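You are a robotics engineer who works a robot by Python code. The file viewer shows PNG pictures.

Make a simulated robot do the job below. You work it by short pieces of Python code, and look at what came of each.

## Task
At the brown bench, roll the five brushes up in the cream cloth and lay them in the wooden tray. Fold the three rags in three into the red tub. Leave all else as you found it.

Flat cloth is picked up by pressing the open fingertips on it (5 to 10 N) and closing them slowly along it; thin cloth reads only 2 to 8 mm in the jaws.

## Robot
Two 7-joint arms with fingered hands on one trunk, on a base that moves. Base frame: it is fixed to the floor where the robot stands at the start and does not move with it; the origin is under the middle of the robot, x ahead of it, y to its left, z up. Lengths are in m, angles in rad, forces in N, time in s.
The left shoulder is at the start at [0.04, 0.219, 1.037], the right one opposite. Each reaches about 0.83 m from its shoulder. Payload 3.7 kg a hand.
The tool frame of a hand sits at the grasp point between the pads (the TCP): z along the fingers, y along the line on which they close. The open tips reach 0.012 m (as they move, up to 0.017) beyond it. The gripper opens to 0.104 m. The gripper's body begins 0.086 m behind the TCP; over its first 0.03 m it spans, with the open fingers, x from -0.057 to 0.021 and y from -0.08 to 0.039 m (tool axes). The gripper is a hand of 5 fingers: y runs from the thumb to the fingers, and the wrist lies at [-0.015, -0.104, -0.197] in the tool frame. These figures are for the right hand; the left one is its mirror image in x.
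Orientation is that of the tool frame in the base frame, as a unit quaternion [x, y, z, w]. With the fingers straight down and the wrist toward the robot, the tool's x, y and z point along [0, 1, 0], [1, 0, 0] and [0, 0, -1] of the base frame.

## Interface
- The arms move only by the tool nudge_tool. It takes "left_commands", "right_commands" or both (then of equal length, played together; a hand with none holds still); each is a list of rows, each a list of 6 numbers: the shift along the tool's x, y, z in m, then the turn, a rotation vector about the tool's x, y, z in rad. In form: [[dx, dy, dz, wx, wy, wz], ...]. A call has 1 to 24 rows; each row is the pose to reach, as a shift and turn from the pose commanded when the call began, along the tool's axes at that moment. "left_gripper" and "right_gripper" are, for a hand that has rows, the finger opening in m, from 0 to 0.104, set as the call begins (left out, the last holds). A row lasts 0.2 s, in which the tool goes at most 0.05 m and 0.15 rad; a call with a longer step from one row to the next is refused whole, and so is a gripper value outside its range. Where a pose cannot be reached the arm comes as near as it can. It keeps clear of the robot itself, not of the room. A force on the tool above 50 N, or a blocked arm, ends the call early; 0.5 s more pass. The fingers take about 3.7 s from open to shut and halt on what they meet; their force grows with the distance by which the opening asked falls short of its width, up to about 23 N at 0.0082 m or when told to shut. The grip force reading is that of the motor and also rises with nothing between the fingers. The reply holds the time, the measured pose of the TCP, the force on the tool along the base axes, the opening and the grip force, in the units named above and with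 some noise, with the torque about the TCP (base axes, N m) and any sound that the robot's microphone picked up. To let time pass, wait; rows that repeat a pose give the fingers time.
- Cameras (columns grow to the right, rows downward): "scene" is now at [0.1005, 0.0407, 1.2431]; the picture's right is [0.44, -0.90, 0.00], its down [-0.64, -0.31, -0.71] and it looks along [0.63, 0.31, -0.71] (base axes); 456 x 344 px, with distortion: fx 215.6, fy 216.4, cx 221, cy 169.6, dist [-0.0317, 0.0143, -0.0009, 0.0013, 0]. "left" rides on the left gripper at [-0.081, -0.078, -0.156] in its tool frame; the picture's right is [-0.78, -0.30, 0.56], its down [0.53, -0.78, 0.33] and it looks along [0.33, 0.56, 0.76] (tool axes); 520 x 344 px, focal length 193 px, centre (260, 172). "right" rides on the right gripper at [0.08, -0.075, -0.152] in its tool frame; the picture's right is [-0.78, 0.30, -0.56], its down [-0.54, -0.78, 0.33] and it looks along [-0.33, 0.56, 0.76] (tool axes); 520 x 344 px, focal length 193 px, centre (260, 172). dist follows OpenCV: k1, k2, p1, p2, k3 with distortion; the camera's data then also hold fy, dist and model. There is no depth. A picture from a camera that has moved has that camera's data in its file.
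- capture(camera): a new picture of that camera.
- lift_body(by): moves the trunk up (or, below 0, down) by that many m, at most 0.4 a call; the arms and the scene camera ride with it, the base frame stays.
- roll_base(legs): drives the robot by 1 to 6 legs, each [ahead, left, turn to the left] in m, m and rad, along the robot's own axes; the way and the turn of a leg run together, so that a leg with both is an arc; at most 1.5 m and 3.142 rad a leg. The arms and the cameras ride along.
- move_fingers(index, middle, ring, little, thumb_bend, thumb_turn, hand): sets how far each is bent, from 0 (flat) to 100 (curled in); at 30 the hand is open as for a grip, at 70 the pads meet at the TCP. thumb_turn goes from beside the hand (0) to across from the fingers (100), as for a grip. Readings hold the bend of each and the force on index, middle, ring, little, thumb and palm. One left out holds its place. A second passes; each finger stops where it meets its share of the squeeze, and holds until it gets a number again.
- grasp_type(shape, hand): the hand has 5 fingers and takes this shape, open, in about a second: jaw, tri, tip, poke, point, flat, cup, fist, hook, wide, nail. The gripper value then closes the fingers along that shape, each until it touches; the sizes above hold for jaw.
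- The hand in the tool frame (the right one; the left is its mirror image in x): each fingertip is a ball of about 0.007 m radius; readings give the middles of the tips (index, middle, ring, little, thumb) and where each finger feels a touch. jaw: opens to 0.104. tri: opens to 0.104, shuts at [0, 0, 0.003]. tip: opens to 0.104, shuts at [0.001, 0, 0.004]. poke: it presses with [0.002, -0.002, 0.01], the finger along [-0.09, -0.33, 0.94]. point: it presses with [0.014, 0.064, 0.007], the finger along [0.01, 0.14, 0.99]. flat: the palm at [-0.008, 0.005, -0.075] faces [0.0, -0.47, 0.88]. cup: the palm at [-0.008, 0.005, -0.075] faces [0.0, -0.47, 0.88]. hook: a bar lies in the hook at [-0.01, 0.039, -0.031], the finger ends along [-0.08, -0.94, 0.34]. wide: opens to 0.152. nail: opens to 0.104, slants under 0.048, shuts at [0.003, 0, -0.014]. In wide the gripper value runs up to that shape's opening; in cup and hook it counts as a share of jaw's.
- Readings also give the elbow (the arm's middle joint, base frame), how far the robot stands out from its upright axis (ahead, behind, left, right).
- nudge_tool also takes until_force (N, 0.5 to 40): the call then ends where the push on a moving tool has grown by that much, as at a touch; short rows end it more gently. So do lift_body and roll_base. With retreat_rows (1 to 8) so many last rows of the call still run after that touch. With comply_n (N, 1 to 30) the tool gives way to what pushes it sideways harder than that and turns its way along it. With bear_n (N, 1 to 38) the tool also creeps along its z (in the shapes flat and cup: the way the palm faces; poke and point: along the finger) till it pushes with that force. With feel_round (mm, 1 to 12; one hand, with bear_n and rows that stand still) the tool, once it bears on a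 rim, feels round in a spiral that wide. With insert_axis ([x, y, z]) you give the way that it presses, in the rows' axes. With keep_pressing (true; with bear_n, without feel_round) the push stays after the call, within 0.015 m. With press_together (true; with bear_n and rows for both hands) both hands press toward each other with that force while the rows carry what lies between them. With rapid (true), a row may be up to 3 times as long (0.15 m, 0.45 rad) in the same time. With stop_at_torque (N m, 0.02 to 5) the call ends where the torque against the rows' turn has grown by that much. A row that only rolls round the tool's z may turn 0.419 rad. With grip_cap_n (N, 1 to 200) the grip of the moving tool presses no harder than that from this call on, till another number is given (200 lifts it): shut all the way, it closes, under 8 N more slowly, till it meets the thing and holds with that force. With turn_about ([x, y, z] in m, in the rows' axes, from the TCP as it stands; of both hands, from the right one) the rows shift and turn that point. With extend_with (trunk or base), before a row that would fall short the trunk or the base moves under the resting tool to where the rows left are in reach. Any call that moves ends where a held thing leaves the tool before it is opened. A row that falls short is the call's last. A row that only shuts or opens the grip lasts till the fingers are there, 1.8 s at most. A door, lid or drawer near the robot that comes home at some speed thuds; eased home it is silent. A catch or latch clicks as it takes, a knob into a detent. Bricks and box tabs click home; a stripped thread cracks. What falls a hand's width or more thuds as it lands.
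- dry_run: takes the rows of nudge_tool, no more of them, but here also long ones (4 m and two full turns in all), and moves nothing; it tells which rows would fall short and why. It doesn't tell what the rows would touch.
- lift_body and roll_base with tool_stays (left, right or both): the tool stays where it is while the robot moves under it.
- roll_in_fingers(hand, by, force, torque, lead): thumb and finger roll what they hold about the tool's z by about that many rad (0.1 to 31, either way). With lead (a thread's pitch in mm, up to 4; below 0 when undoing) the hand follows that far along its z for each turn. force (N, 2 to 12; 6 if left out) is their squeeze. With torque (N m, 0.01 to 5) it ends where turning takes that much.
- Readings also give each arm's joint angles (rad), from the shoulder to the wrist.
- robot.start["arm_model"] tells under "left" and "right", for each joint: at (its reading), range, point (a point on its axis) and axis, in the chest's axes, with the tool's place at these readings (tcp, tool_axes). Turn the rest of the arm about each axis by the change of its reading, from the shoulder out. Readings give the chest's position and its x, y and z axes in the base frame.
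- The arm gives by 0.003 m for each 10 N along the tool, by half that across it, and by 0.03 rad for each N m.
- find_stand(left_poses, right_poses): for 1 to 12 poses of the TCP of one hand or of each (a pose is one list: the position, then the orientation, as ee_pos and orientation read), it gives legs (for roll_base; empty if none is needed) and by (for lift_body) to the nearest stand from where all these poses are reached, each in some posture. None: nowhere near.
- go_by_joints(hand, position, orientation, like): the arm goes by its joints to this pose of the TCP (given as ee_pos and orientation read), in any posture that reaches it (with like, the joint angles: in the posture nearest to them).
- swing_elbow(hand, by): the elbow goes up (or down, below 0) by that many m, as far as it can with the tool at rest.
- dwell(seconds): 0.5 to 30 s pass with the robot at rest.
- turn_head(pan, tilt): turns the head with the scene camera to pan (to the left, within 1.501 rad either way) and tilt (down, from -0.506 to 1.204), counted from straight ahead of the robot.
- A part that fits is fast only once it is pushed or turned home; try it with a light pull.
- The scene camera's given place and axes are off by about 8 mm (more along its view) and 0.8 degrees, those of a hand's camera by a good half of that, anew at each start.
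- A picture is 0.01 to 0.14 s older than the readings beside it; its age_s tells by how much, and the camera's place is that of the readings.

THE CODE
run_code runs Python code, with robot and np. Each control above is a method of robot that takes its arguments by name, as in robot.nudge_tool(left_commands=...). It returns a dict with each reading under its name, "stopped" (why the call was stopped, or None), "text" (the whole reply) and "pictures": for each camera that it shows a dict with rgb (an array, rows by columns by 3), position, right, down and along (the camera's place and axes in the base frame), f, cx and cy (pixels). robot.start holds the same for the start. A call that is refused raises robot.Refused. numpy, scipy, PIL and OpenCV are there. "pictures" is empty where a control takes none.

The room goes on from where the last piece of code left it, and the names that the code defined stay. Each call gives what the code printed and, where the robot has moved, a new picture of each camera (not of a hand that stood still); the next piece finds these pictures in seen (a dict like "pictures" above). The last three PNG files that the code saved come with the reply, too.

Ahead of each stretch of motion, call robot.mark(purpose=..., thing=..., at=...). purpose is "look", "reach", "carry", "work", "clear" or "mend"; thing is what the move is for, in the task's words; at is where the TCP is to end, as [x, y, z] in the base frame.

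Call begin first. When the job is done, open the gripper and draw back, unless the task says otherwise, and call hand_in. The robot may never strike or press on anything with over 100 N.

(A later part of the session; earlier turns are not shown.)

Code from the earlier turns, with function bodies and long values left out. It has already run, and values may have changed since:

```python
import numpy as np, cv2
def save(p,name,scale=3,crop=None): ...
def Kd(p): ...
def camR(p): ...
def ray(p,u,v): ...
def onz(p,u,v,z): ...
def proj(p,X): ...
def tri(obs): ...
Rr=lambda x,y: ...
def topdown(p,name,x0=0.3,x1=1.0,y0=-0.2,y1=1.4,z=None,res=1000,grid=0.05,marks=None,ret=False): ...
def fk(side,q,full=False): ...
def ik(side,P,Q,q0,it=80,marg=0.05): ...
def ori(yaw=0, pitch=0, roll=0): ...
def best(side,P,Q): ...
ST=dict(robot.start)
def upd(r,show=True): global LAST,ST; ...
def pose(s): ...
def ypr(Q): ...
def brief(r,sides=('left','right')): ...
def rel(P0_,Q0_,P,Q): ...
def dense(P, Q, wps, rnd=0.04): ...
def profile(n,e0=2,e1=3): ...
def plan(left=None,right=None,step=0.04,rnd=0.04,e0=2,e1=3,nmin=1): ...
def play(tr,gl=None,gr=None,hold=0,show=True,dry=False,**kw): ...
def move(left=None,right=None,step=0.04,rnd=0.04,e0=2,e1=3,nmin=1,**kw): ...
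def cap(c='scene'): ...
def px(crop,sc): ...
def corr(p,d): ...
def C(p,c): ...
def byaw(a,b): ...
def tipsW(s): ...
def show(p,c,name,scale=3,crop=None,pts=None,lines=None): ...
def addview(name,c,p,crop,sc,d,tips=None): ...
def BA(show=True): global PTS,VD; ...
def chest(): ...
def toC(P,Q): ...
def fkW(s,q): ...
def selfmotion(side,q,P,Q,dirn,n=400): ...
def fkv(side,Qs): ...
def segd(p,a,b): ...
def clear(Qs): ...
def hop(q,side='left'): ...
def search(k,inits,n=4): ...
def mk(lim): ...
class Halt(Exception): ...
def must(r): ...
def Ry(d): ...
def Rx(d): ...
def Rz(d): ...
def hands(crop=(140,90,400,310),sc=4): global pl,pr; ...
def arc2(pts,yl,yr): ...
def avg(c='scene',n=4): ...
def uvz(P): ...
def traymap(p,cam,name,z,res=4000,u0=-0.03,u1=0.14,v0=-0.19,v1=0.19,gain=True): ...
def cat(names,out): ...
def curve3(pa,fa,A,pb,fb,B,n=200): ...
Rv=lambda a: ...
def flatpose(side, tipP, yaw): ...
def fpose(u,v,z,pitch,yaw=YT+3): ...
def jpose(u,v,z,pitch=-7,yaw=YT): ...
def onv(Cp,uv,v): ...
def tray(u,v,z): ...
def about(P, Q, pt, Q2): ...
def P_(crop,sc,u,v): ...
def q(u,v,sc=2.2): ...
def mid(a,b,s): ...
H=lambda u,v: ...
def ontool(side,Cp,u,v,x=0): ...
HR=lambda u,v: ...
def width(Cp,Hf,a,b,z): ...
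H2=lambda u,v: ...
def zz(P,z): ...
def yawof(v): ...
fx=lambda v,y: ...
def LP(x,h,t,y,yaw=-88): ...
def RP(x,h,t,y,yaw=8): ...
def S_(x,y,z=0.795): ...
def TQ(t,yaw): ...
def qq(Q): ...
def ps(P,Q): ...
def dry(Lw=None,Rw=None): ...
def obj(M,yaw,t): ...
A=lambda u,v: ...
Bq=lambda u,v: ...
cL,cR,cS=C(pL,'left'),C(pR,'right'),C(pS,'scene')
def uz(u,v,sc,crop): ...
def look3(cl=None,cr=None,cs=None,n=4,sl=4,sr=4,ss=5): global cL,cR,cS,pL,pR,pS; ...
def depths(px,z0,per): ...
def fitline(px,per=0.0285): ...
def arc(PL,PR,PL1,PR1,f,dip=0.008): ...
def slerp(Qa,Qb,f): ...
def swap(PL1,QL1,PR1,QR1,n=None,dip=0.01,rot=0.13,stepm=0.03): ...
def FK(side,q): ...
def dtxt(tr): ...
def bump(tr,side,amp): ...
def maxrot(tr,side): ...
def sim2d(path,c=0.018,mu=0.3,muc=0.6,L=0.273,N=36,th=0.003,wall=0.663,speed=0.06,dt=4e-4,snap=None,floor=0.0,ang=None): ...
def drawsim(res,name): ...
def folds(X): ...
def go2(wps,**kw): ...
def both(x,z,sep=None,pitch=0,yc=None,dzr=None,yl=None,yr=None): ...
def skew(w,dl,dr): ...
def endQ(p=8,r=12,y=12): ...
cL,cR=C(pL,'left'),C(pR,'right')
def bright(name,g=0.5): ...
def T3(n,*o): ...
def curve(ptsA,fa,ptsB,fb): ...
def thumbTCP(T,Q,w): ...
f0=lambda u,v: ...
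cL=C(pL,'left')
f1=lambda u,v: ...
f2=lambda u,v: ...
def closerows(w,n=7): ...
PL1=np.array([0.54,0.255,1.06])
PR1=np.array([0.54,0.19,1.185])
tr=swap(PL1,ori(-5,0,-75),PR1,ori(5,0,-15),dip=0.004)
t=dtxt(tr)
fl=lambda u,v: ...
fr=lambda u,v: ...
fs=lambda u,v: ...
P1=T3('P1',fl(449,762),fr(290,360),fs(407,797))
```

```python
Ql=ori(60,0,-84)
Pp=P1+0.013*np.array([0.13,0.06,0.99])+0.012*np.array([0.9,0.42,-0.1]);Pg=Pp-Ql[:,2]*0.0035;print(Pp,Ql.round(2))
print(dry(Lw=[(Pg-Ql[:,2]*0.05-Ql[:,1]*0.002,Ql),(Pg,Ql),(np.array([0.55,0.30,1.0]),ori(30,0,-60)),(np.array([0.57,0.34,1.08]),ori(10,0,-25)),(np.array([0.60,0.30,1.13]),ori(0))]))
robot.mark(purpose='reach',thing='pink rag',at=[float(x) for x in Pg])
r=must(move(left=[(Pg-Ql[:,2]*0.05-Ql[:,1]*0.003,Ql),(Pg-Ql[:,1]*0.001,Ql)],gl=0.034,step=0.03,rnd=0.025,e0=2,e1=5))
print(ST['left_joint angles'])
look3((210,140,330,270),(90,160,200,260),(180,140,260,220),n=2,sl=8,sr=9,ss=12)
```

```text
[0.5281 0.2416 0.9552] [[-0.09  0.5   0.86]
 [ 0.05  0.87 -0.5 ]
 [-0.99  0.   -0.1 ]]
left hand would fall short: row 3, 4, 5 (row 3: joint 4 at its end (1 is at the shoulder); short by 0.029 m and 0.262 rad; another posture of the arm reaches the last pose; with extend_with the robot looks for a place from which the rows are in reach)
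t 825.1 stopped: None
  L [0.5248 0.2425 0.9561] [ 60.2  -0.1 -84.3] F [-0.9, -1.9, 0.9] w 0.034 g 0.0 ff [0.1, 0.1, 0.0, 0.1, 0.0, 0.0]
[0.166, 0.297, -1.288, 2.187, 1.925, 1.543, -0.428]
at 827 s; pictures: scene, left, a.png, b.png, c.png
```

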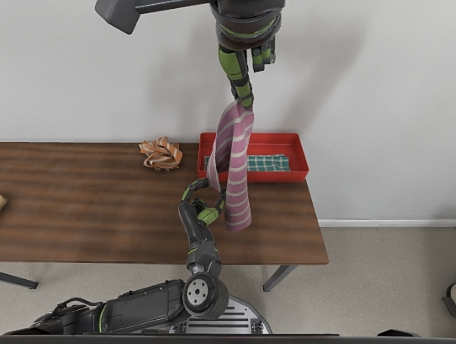

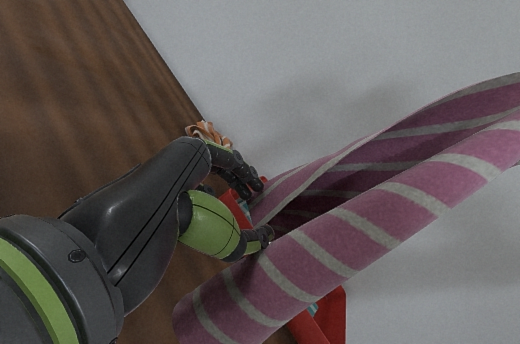

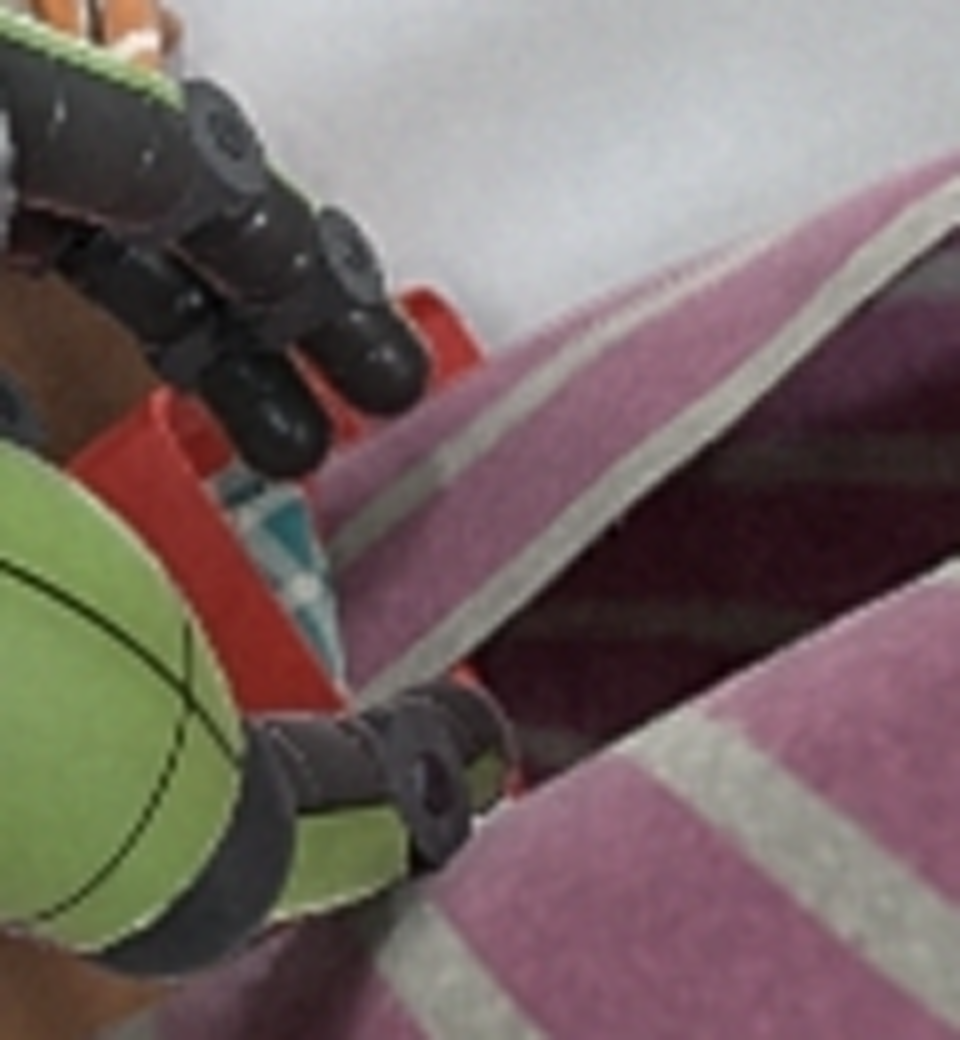

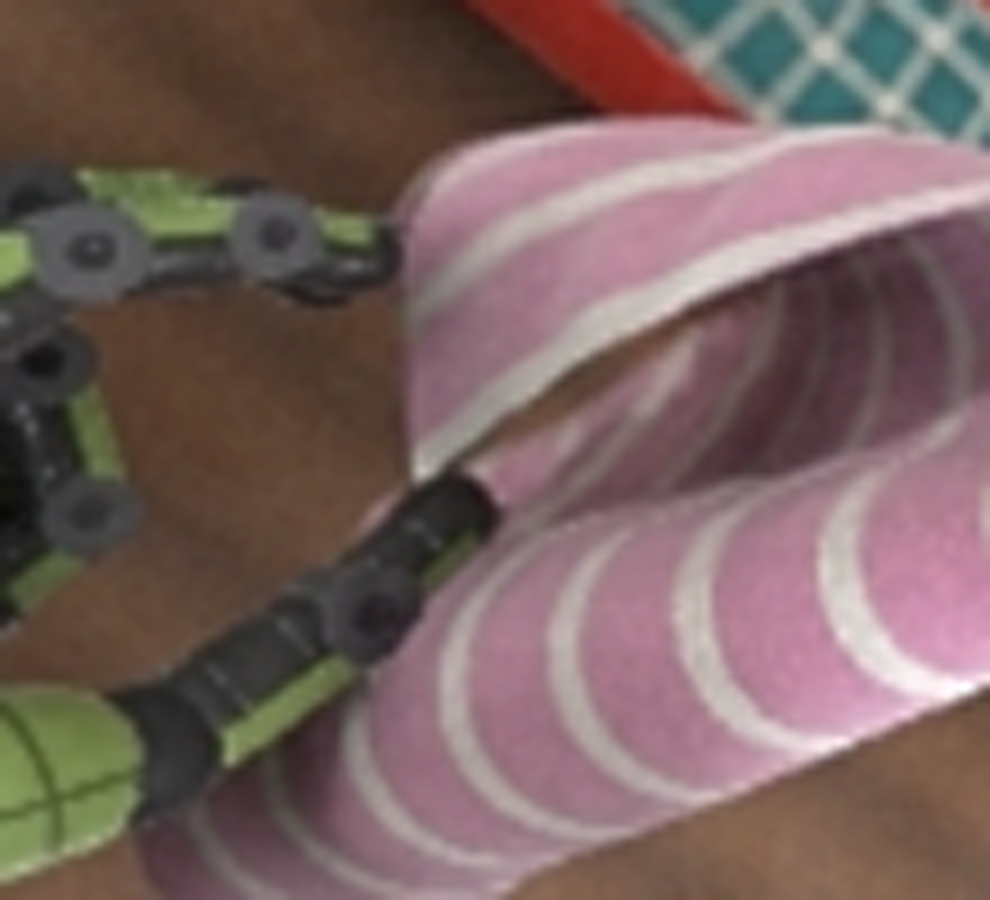

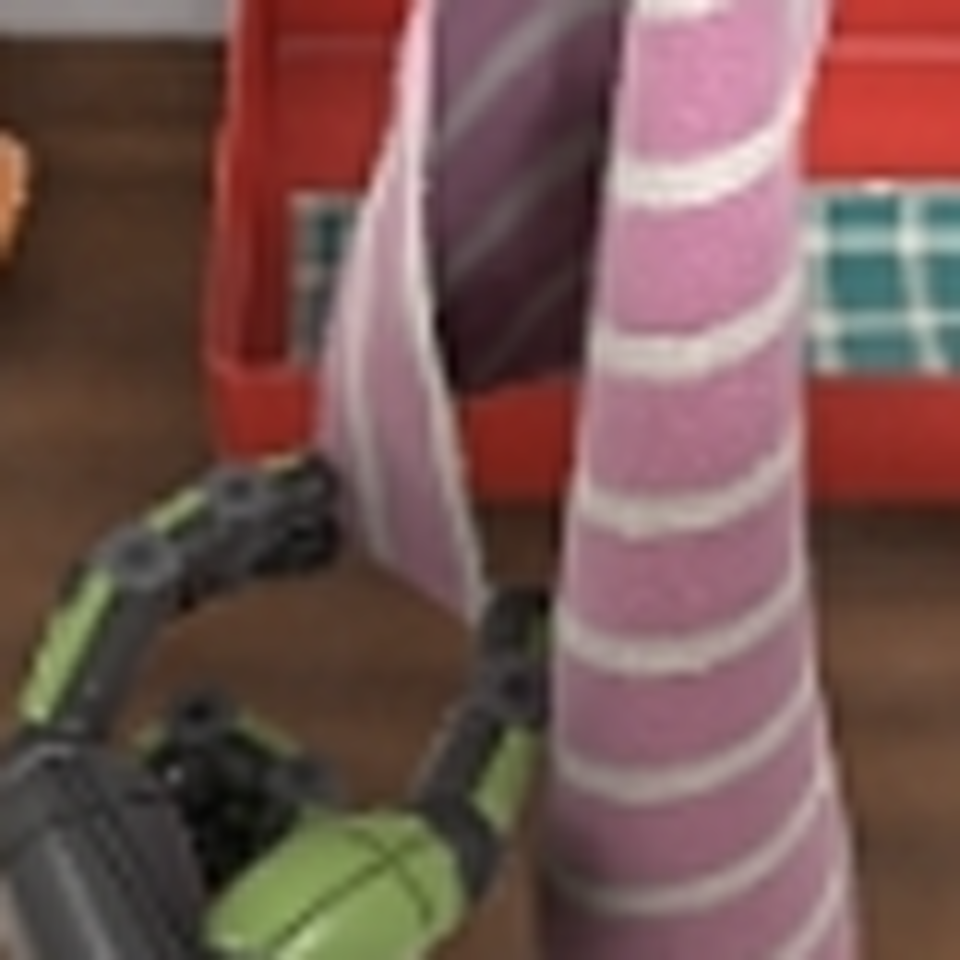

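```python
fl=lambda u,v:(cL,*uz(u,v,8,(210,140)));fr=lambda u,v:(cR,*uz(u,v,9,(90,160)));fs=lambda u,v:(cS,*uz(u,v,12,(180,140)))
P,Q=pose('left')
a=T3('P1',fl(352,712),fr(418,482),fs(478,622));b=T3('s2',fl(332,555),fr(410,308),fs(378,555))
print(Q.T@(a-P),Q.T@(b-P))
a=T3('P1 l-s',fl(352,712),fs(478,622));b=T3('s2',fl(332,555),fs(378,555));print(Q.T@(a-P),Q.T@(b-P))
T=tipsW('left')[[0,1,4]];print(T,(proj(cR,T)-[90,160])*9,(proj(cS,T)-[180,140])*12)
print(dry(Lw=[(P+[0.008,0,0],ori(72,0,-84))]))
```

```text
P1 [0.514  0.2288 0.9513] [0.0006, 0.0016, 0.0019]
s2 [0.5377 0.2476 0.944 ] [0.0035, 0.002, 0.0046]
[ 0.005  -0.0173 -0.0021] [0.0112 0.0108 0.0098]
P1 l-s [0.5133 0.2296 0.9516] [0.0012, 0.0012]
s2 [0.5286 0.2474 0.9516] [0.0031, 0.0031]
[ 0.0048 -0.0169 -0.003 ] [0.0044 0.0061 0.0013]
[[0.5412 0.2609 0.9639]
 [0.5391 0.2621 0.9467]
 [0.5149 0.2191 0.9557]] [[380.5896 237.5799]
 [336.9484 255.2581]
 [462.9741 499.8921]] [[319.9597 462.1378]
 [317.6909 520.5871]
 [532.5555 599.8893]]
every row is in reach
at 827 s; pictures: scene
```

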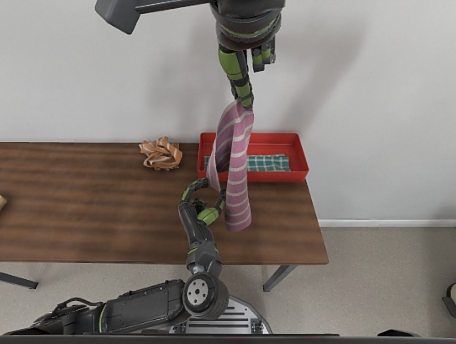

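```python
w=0.042;off=0.0075+w/2
pts=[(-0.002,-0.028,0.008),(-0.006,-0.025,0.014),(-0.006,-0.012,0.013),(-0.006,-0.003,0.0),(-0.006,0.010,-0.013)]
Lw=[(P+Q@np.array([x,y+off,z-0.0035]),Q) for x,y,z in pts]
r=must(move(left=Lw,gl=w,step=0.008,rnd=0.006,e0=1,e1=2))
look3((210,140,330,270),(70,140,180,240),(170,140,250,220),n=2,sl=8,sr=9,ss=12)
```

```text
t 828.5 stopped: None
  L [0.53   0.2841 0.9637] [ 61.   -0.9 -84.3] F [-0.9, -1.8, 0.8] w 0.0418 g 0.0 ff [0.0, 0.0, 0.0, 0.0, 0.0, 0.0]
at 830 s; pictures: scene, left, a.png, b.png, c.png
```

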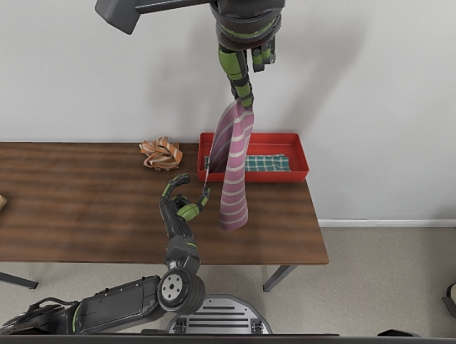

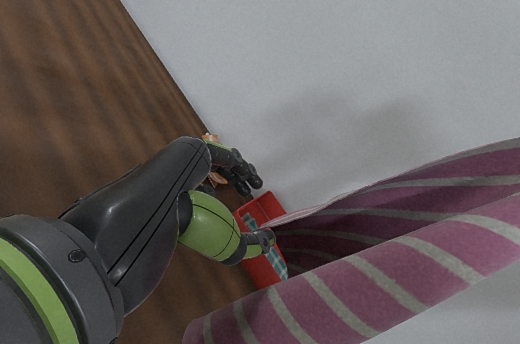

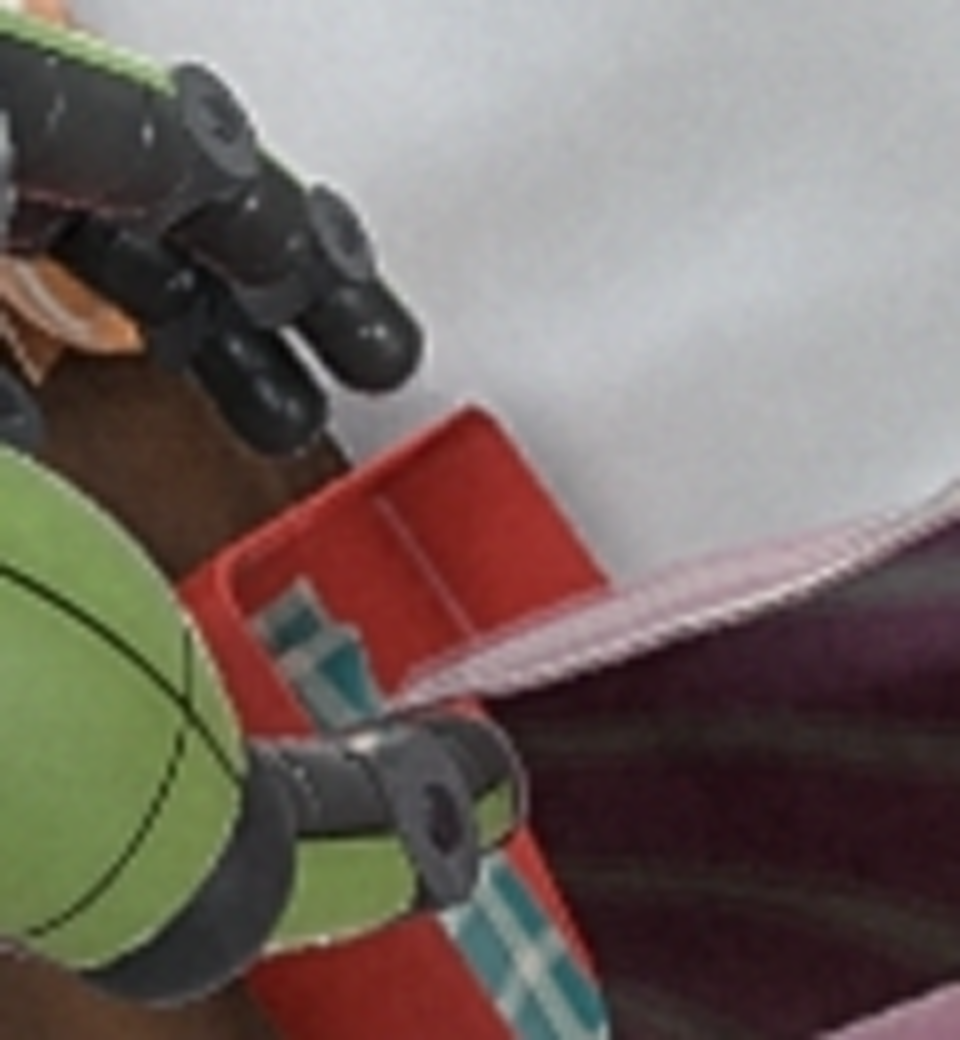

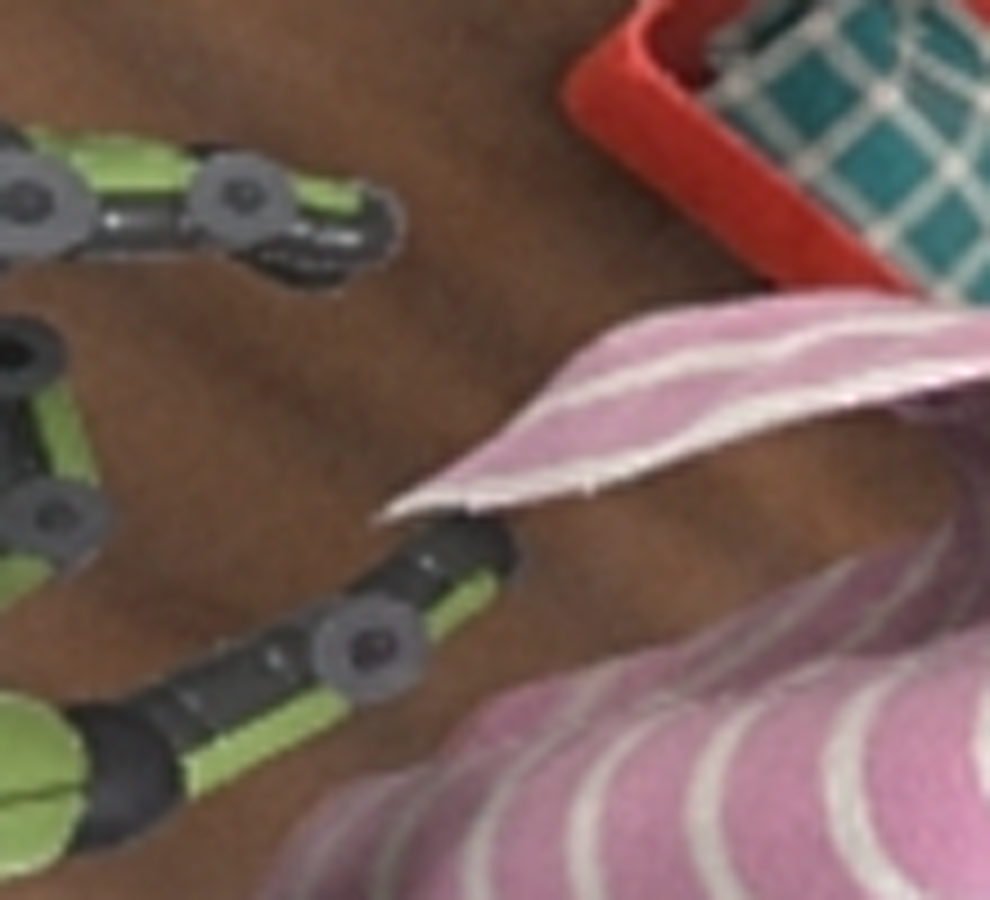

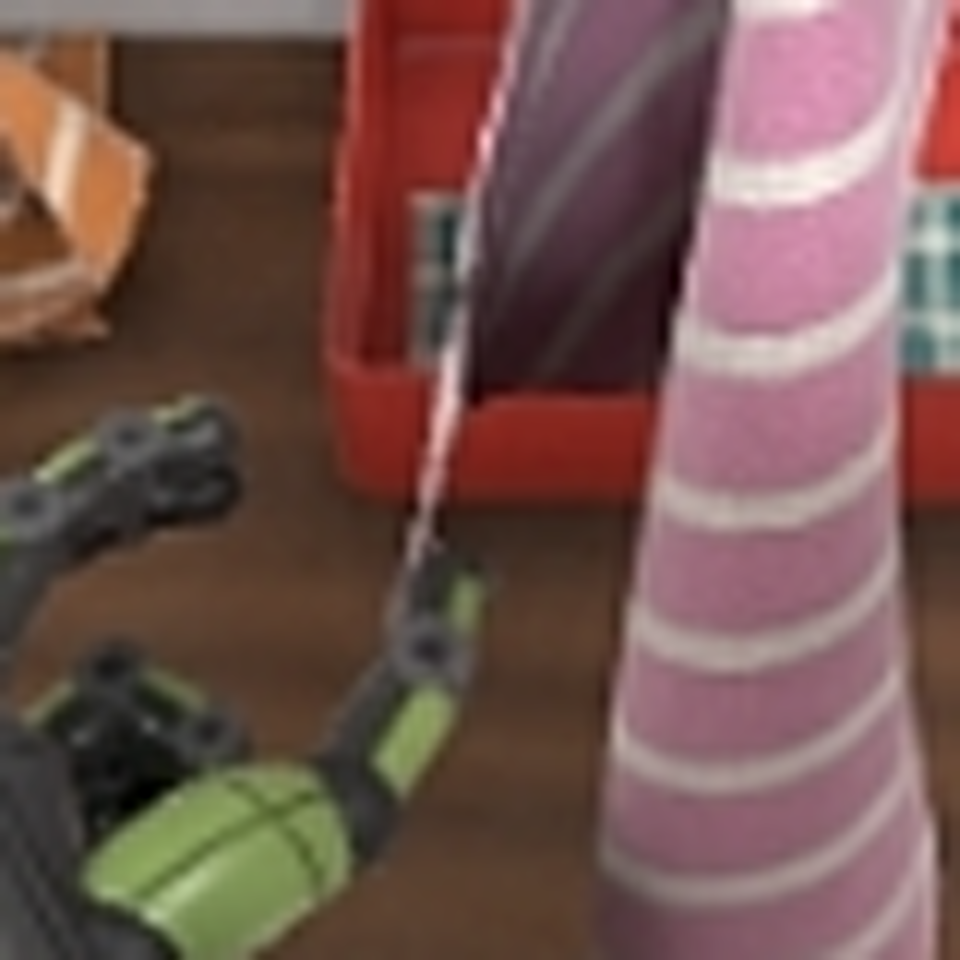

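```python
rows=[[0,-0.017*min((i+1)/7,1),0.001,0,0,0] for i in range(9)]
r=upd(robot.nudge_tool(left_commands=rows,left_gripper=0.0,grip_cap_n=12))
look3((210,140,330,270),(70,140,180,240),(170,140,250,220),n=1,sl=8,sr=9,ss=12)
print(ST['left_joint angles'],ST['left_elbow'],np.linalg.norm(pose('left')[0]-pose('right')[0]))
for (a,b) in (([0.60,0.33,1.14],[0.60,0.075,1.14]),([0.62,0.28,1.14],[0.62,0.025,1.14])):
  for amp in (0,-30,-50,-70):
    tr=bump(swap(np.array(a),ori(0),np.array(b),ori(4),dip=0.01,rot=0.07),'left',amp);print(a,amp,len(tr['left']),round(maxrot(tr,'left'),3),dtxt(tr))
```

```text
t 832.3 stopped: None
  L [0.523  0.2689 0.9636] [ 60.2  -0.1 -84.3] F [-1.1, -1.7, 0.8] w 0.0 g 11.8 ff [0.1, 0.1, 0.1, 0.0, 0.0, 0.1]
  R [0.5397 0.1888 1.1842] [  5.  -0. -15.] F [0.6, -0.7, 0.3] w 0.0 g 12.0 ff [0.0, 0.0, 0.0, 0.0, 0.0, 0.0]
[0.154, 0.38, -1.262, 2.271, 1.948, 1.536, -0.431] [0.239, 0.5511, 0.8821] 0.23528548616521155
[0.6, 0.33, 1.14] 0 28 0.069 left hand would fall short: row 6, 7, 8, 9, 10, 11, 12, 13, 14, 15, 16, 17, 18, 19, 20, 21, 22, 23, 24 (row 6: joint 4 at its end (1 is at the shoulder); short by 0.004 m and 0.035 rad; another posture of the arm reaches the last 
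[0.6, 0.33, 1.14] -30 28 0.114 left hand would fall short: row 5, 6, 7, 8, 9, 10, 11, 12, 13, 14, 15, 16, 17, 18, 19, 20, 21, 22, 23, 24 (row 5: joint 4 at its end (1 is at the shoulder); short by 0.008 m and 0.105 rad; another posture of the arm reaches the la
[0.6, 0.33, 1.14] -50 28 0.151 left hand would fall short: row 13, 14, 15, 16, 17, 18, 19, 20, 21, 22, 23, 24 (row 13: joint 3, 5 at its end (1 is at the shoulder); short by 0.004 m and 0.035 rad; another posture of the arm reaches the last pose; with extend_wi
[0.6, 0.33, 1.14] -70 28 0.191 every row is in reach
[0.62, 0.28, 1.14] 0 28 0.069 left hand would fall short: row 8, 9, 10, 11, 12, 13, 14, 15, 16, 17, 18, 19, 20, 21, 22, 23, 24 (row 8: joint 4 at its end (1 is at the shoulder); short by 0.008 m and 0.07 rad; another posture of the arm reaches the last pose; w
[0.62, 0.28, 1.14] -30 28 0.114 left hand would fall short: row 6, 7, 8, 9, 10, 11, 12, 13, 14, 15, 16, 17, 18, 19, 20, 21, 22, 23, 24 (row 6: joint 4 at its end (1 is at the shoulder); short by 0.008 m and 0.105 rad; another posture of the arm reaches the last 
[0.62, 0.28, 1.14] -50 28 0.151 left hand would fall short: row 15, 16, 17, 18, 19, 20, 21, 22, 23, 24 (row 15: joint 3, 5 at its end (1 is at the shoulder); short by 0.008 m and 0.07 rad; another posture of the arm reaches the last pose; with extend_with the ro
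[0.62, 0.28, 1.14] -70 28 0.191 every row is in reach
at 834 s; pictures: scene, left, a.png, b.png, c.png
```

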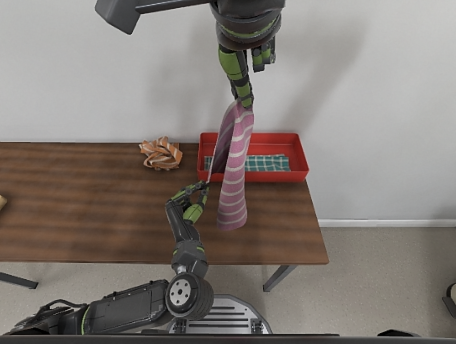

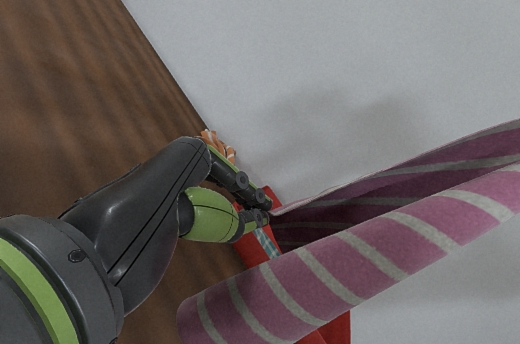

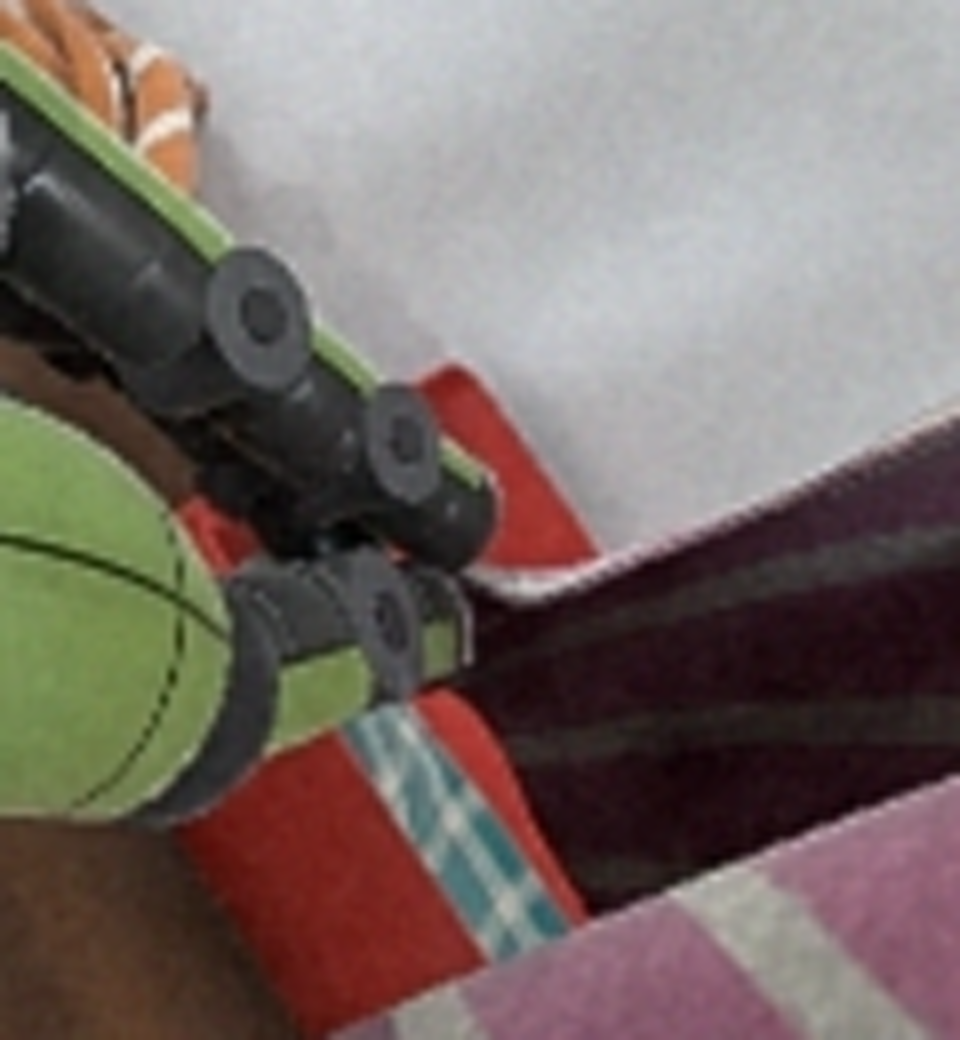

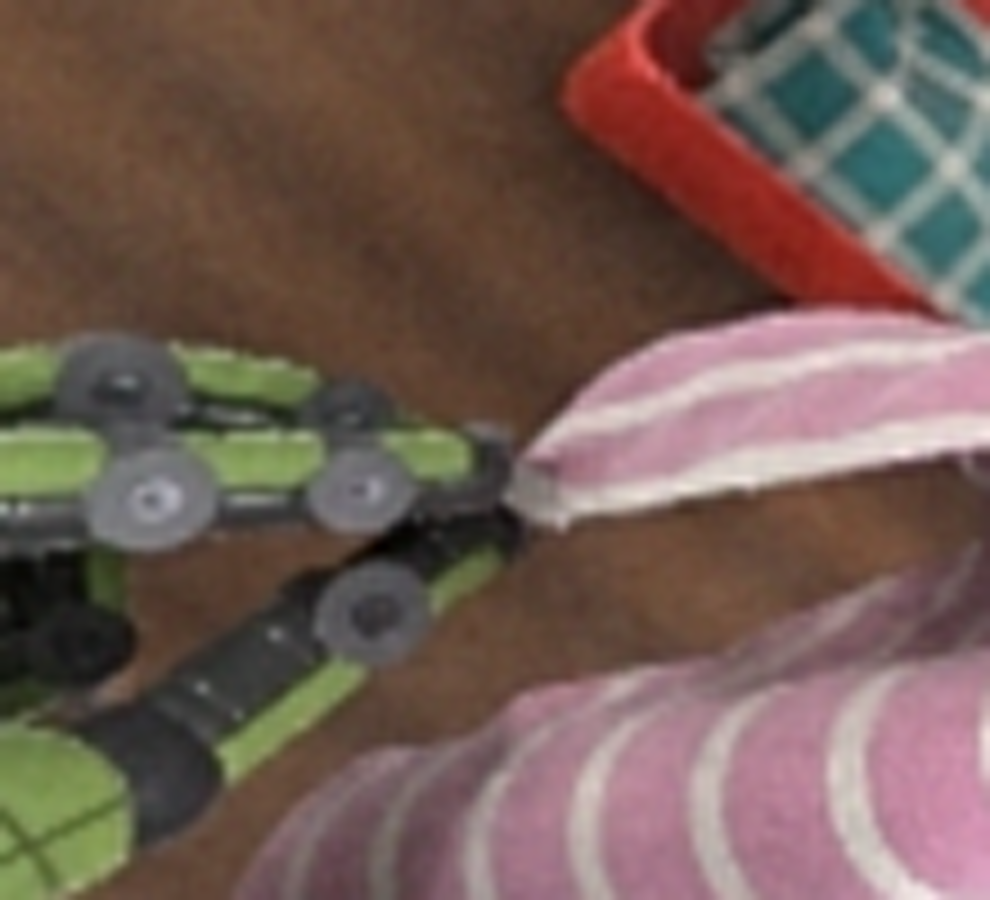

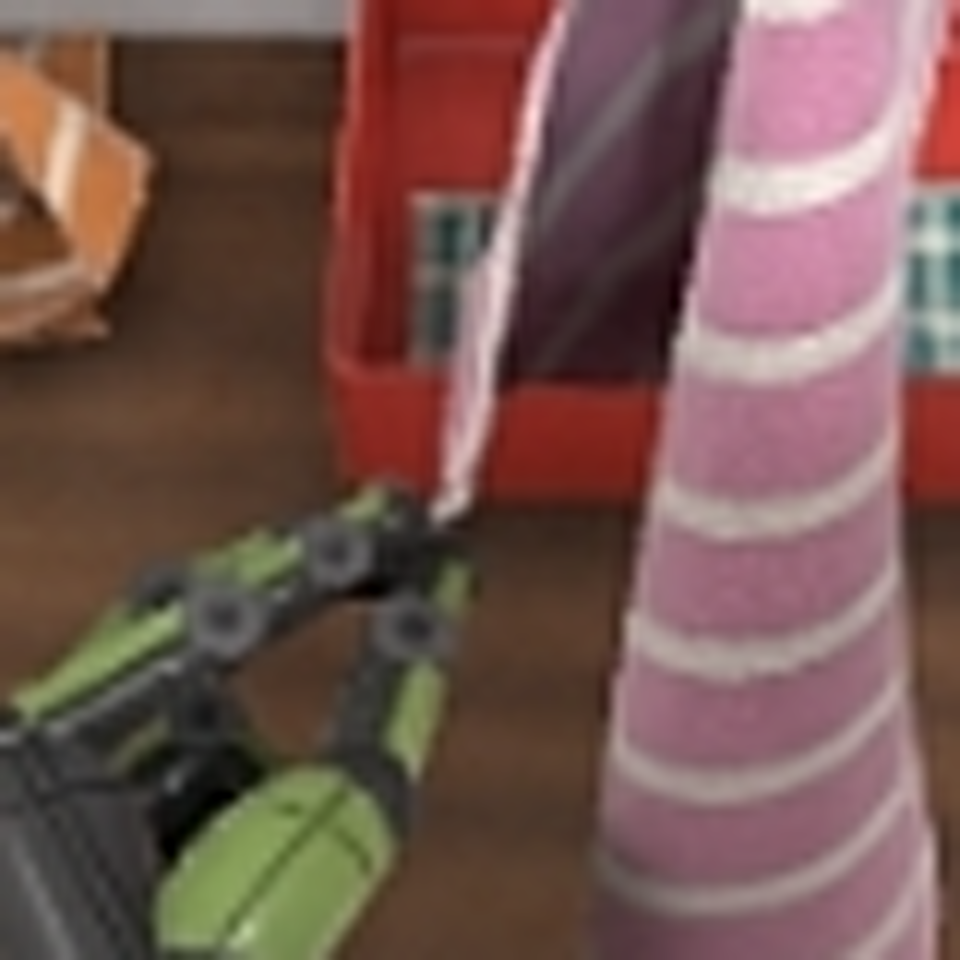

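```python
print(pose('left'),pose('right'))
```

```text
(array([0.523 , 0.2689, 0.9636]), array([[-0.0863,  0.4982,  0.8627],
       [ 0.0494,  0.867 , -0.4958],
       [-0.995 , -0.0002, -0.0994]])) (array([0.5397, 0.1888, 1.1842]), array([[-0.084 ,  0.9962,  0.0224],
       [ 0.9624,  0.0869, -0.2572],
       [-0.2582, -0.    , -0.9661]]))
at 834 s; pictures: none, as the robot has not moved
```

```python
look3(None,None,None,4,2,2,3)
PL1=np.array([0.62,0.275,1.14]);PR1=np.array([0.62,0.03,1.145])
for yl in (0,14):
  for amp in (-55,-62,-70):
    for rot in (0.05,):
        tr=bump(swap(PL1,ori(yl),PR1,ori(4),dip=0.01,rot=rot),'left',amp)
        print(yl,amp,len(tr['left']),round(maxrot(tr,'left'),3),dtxt(tr))
```

```text
0 -55 38 0.116 left hand would fall short: row 16 (row 16: joint 3 at its end (1 is at the shoulder); short by 0.004 m and 0.035 rad; another posture of the arm reaches the last pose; with extend_with the robot looks for a place from which the r
0 -62 38 0.126 every row is in reach
0 -70 38 0.138 every row is in reach
14 -55 36 0.117 left hand would fall short: row 14, 15, 16, 17, 18, 19, 20, 21, 22, 23, 24 (row 14: joint 3, 5 at its end (1 is at the shoulder); short by 0.012 m and 0.087 rad; another posture of the arm reaches the last pose; with extend_with t
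14 -62 36 0.128 left hand would fall short: row 16 (row 16: joint 3 at its end (1 is at the shoulder); short by 0.011 m and 0.087 rad; another posture of the arm reaches the last pose; with extend_with the robot looks for a place from which the r
14 -70 36 0.14 every row is in reach
at 834 s; pictures: scene, a.png, b.png, c.png
```

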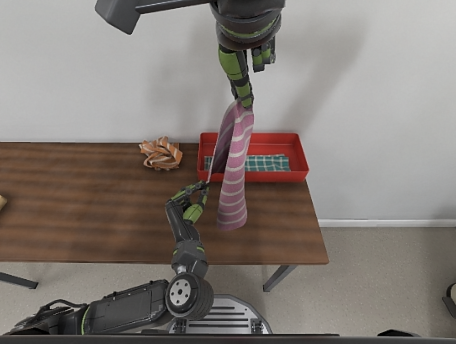

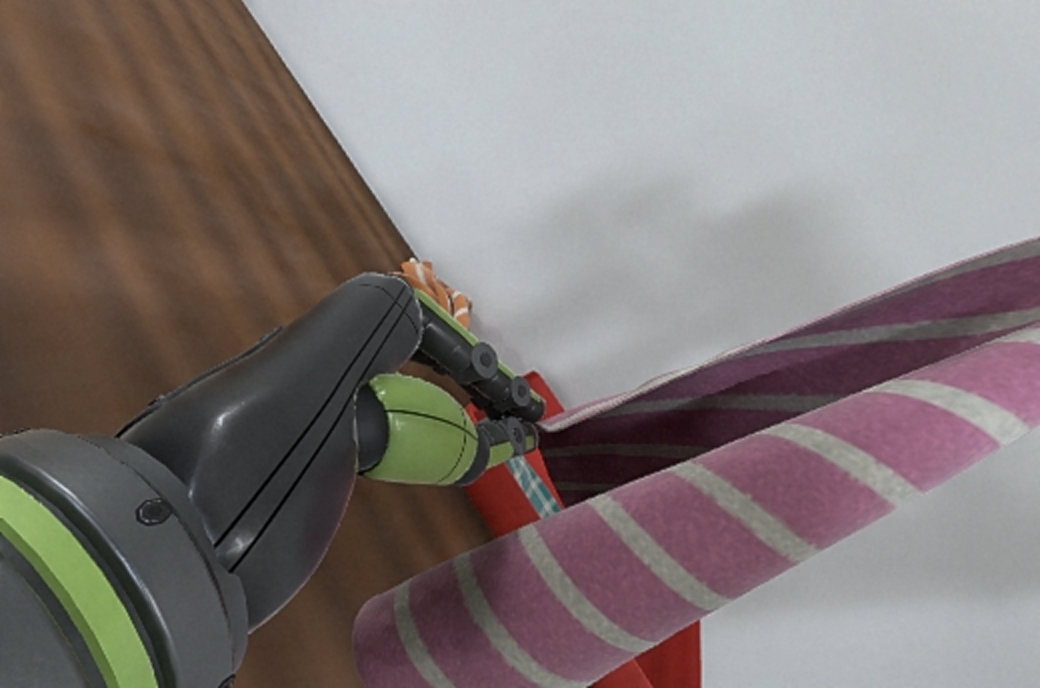

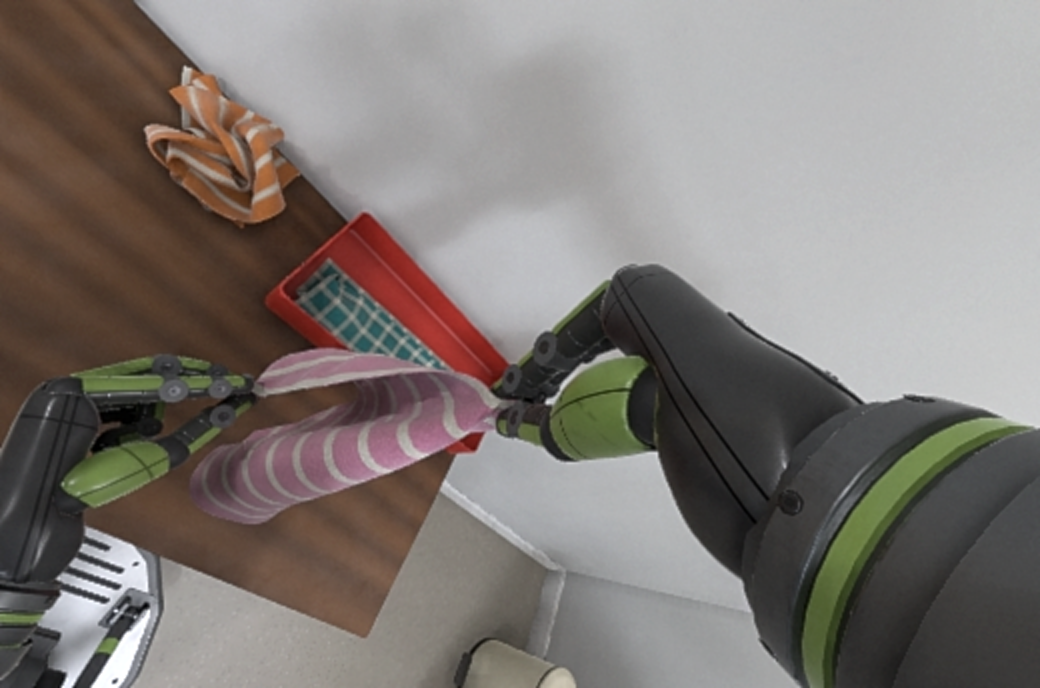

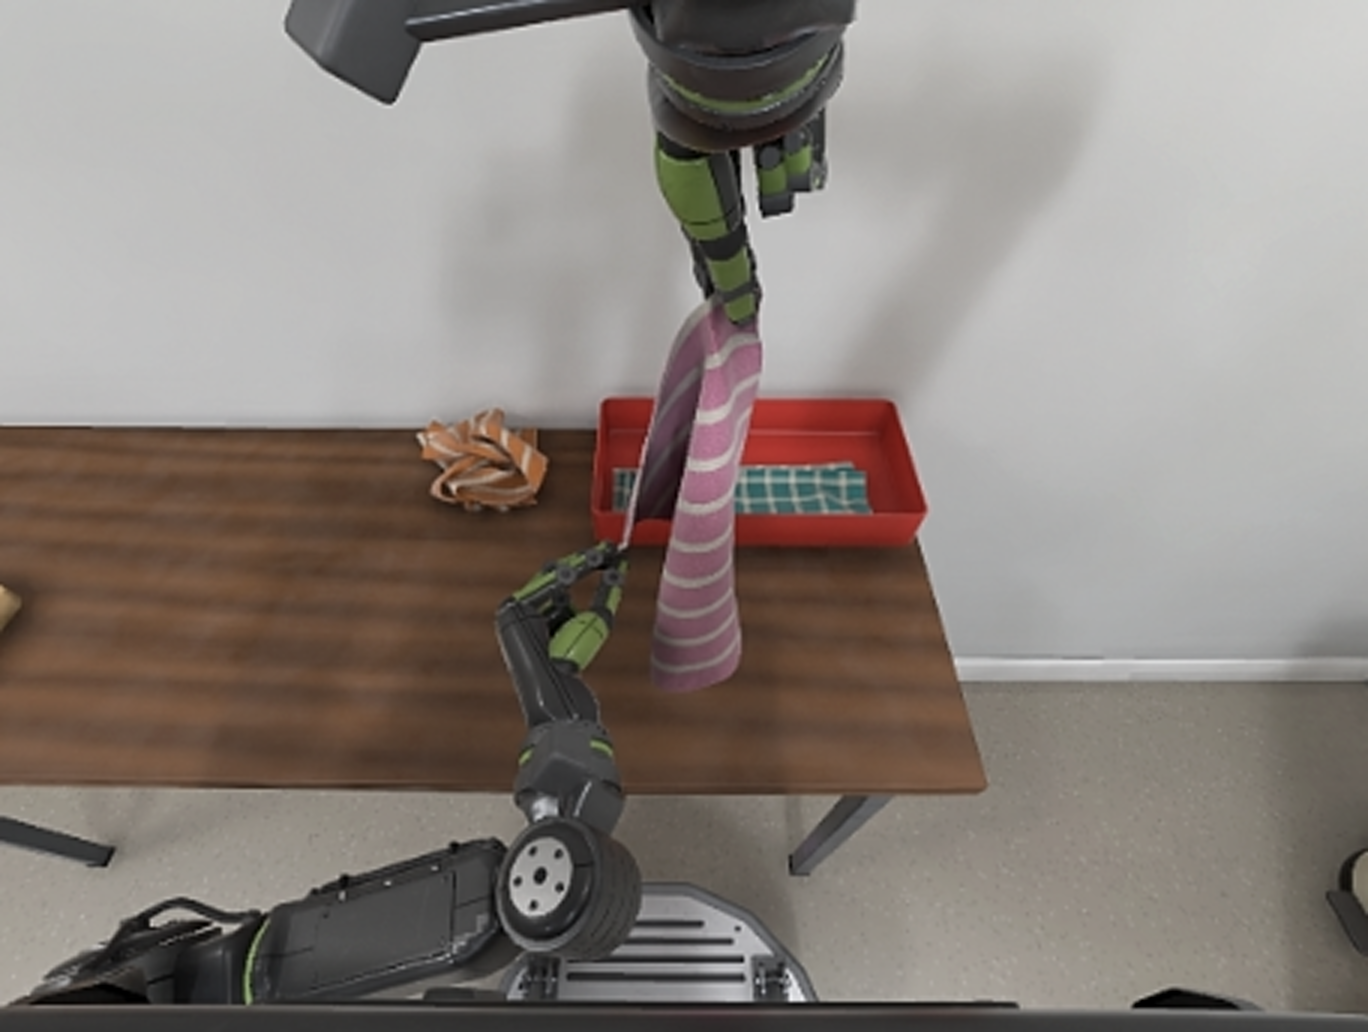

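```python
PL1=np.array([0.62,0.272,1.14]);PR1=np.array([0.62,0.032,1.145])
tr=bump(swap(PL1,ori(0),PR1,ori(4),dip=0.01,rot=0.055),'left',-67)
print(len(tr['left']),maxrot(tr,'left'),dtxt(tr))
assert 'every row' in dtxt(tr) and maxrot(tr,'left')<0.149
robot.mark(purpose='work',thing='pink rag',at=PL1.tolist())
r=play(tr,hold=2)
look3(None,None,(100,0,356,260),4,2,2,4)
```

```text
35 0.1456565016809826 every row is in reach
t 843.8 stopped: None
  L [0.6201 0.2717 1.1397] [-0.3 -0.2 -0.2] F [-0.3, 0.1, 0.6] w 0.0 g 12.4 ff [0.0, 0.1, 0.0, 0.1, 0.1, 0.0]
  R [0.6207 0.0327 1.1455] [ 4.3 -0.1  0.3] F [0.9, -0.6, 0.1] w 0.0 g 12.0 ff [0.0, 0.0, 0.1, 0.0, 0.0, 0.0]
at 844 s; pictures: scene, right, left, a.png, b.png, c.png
```

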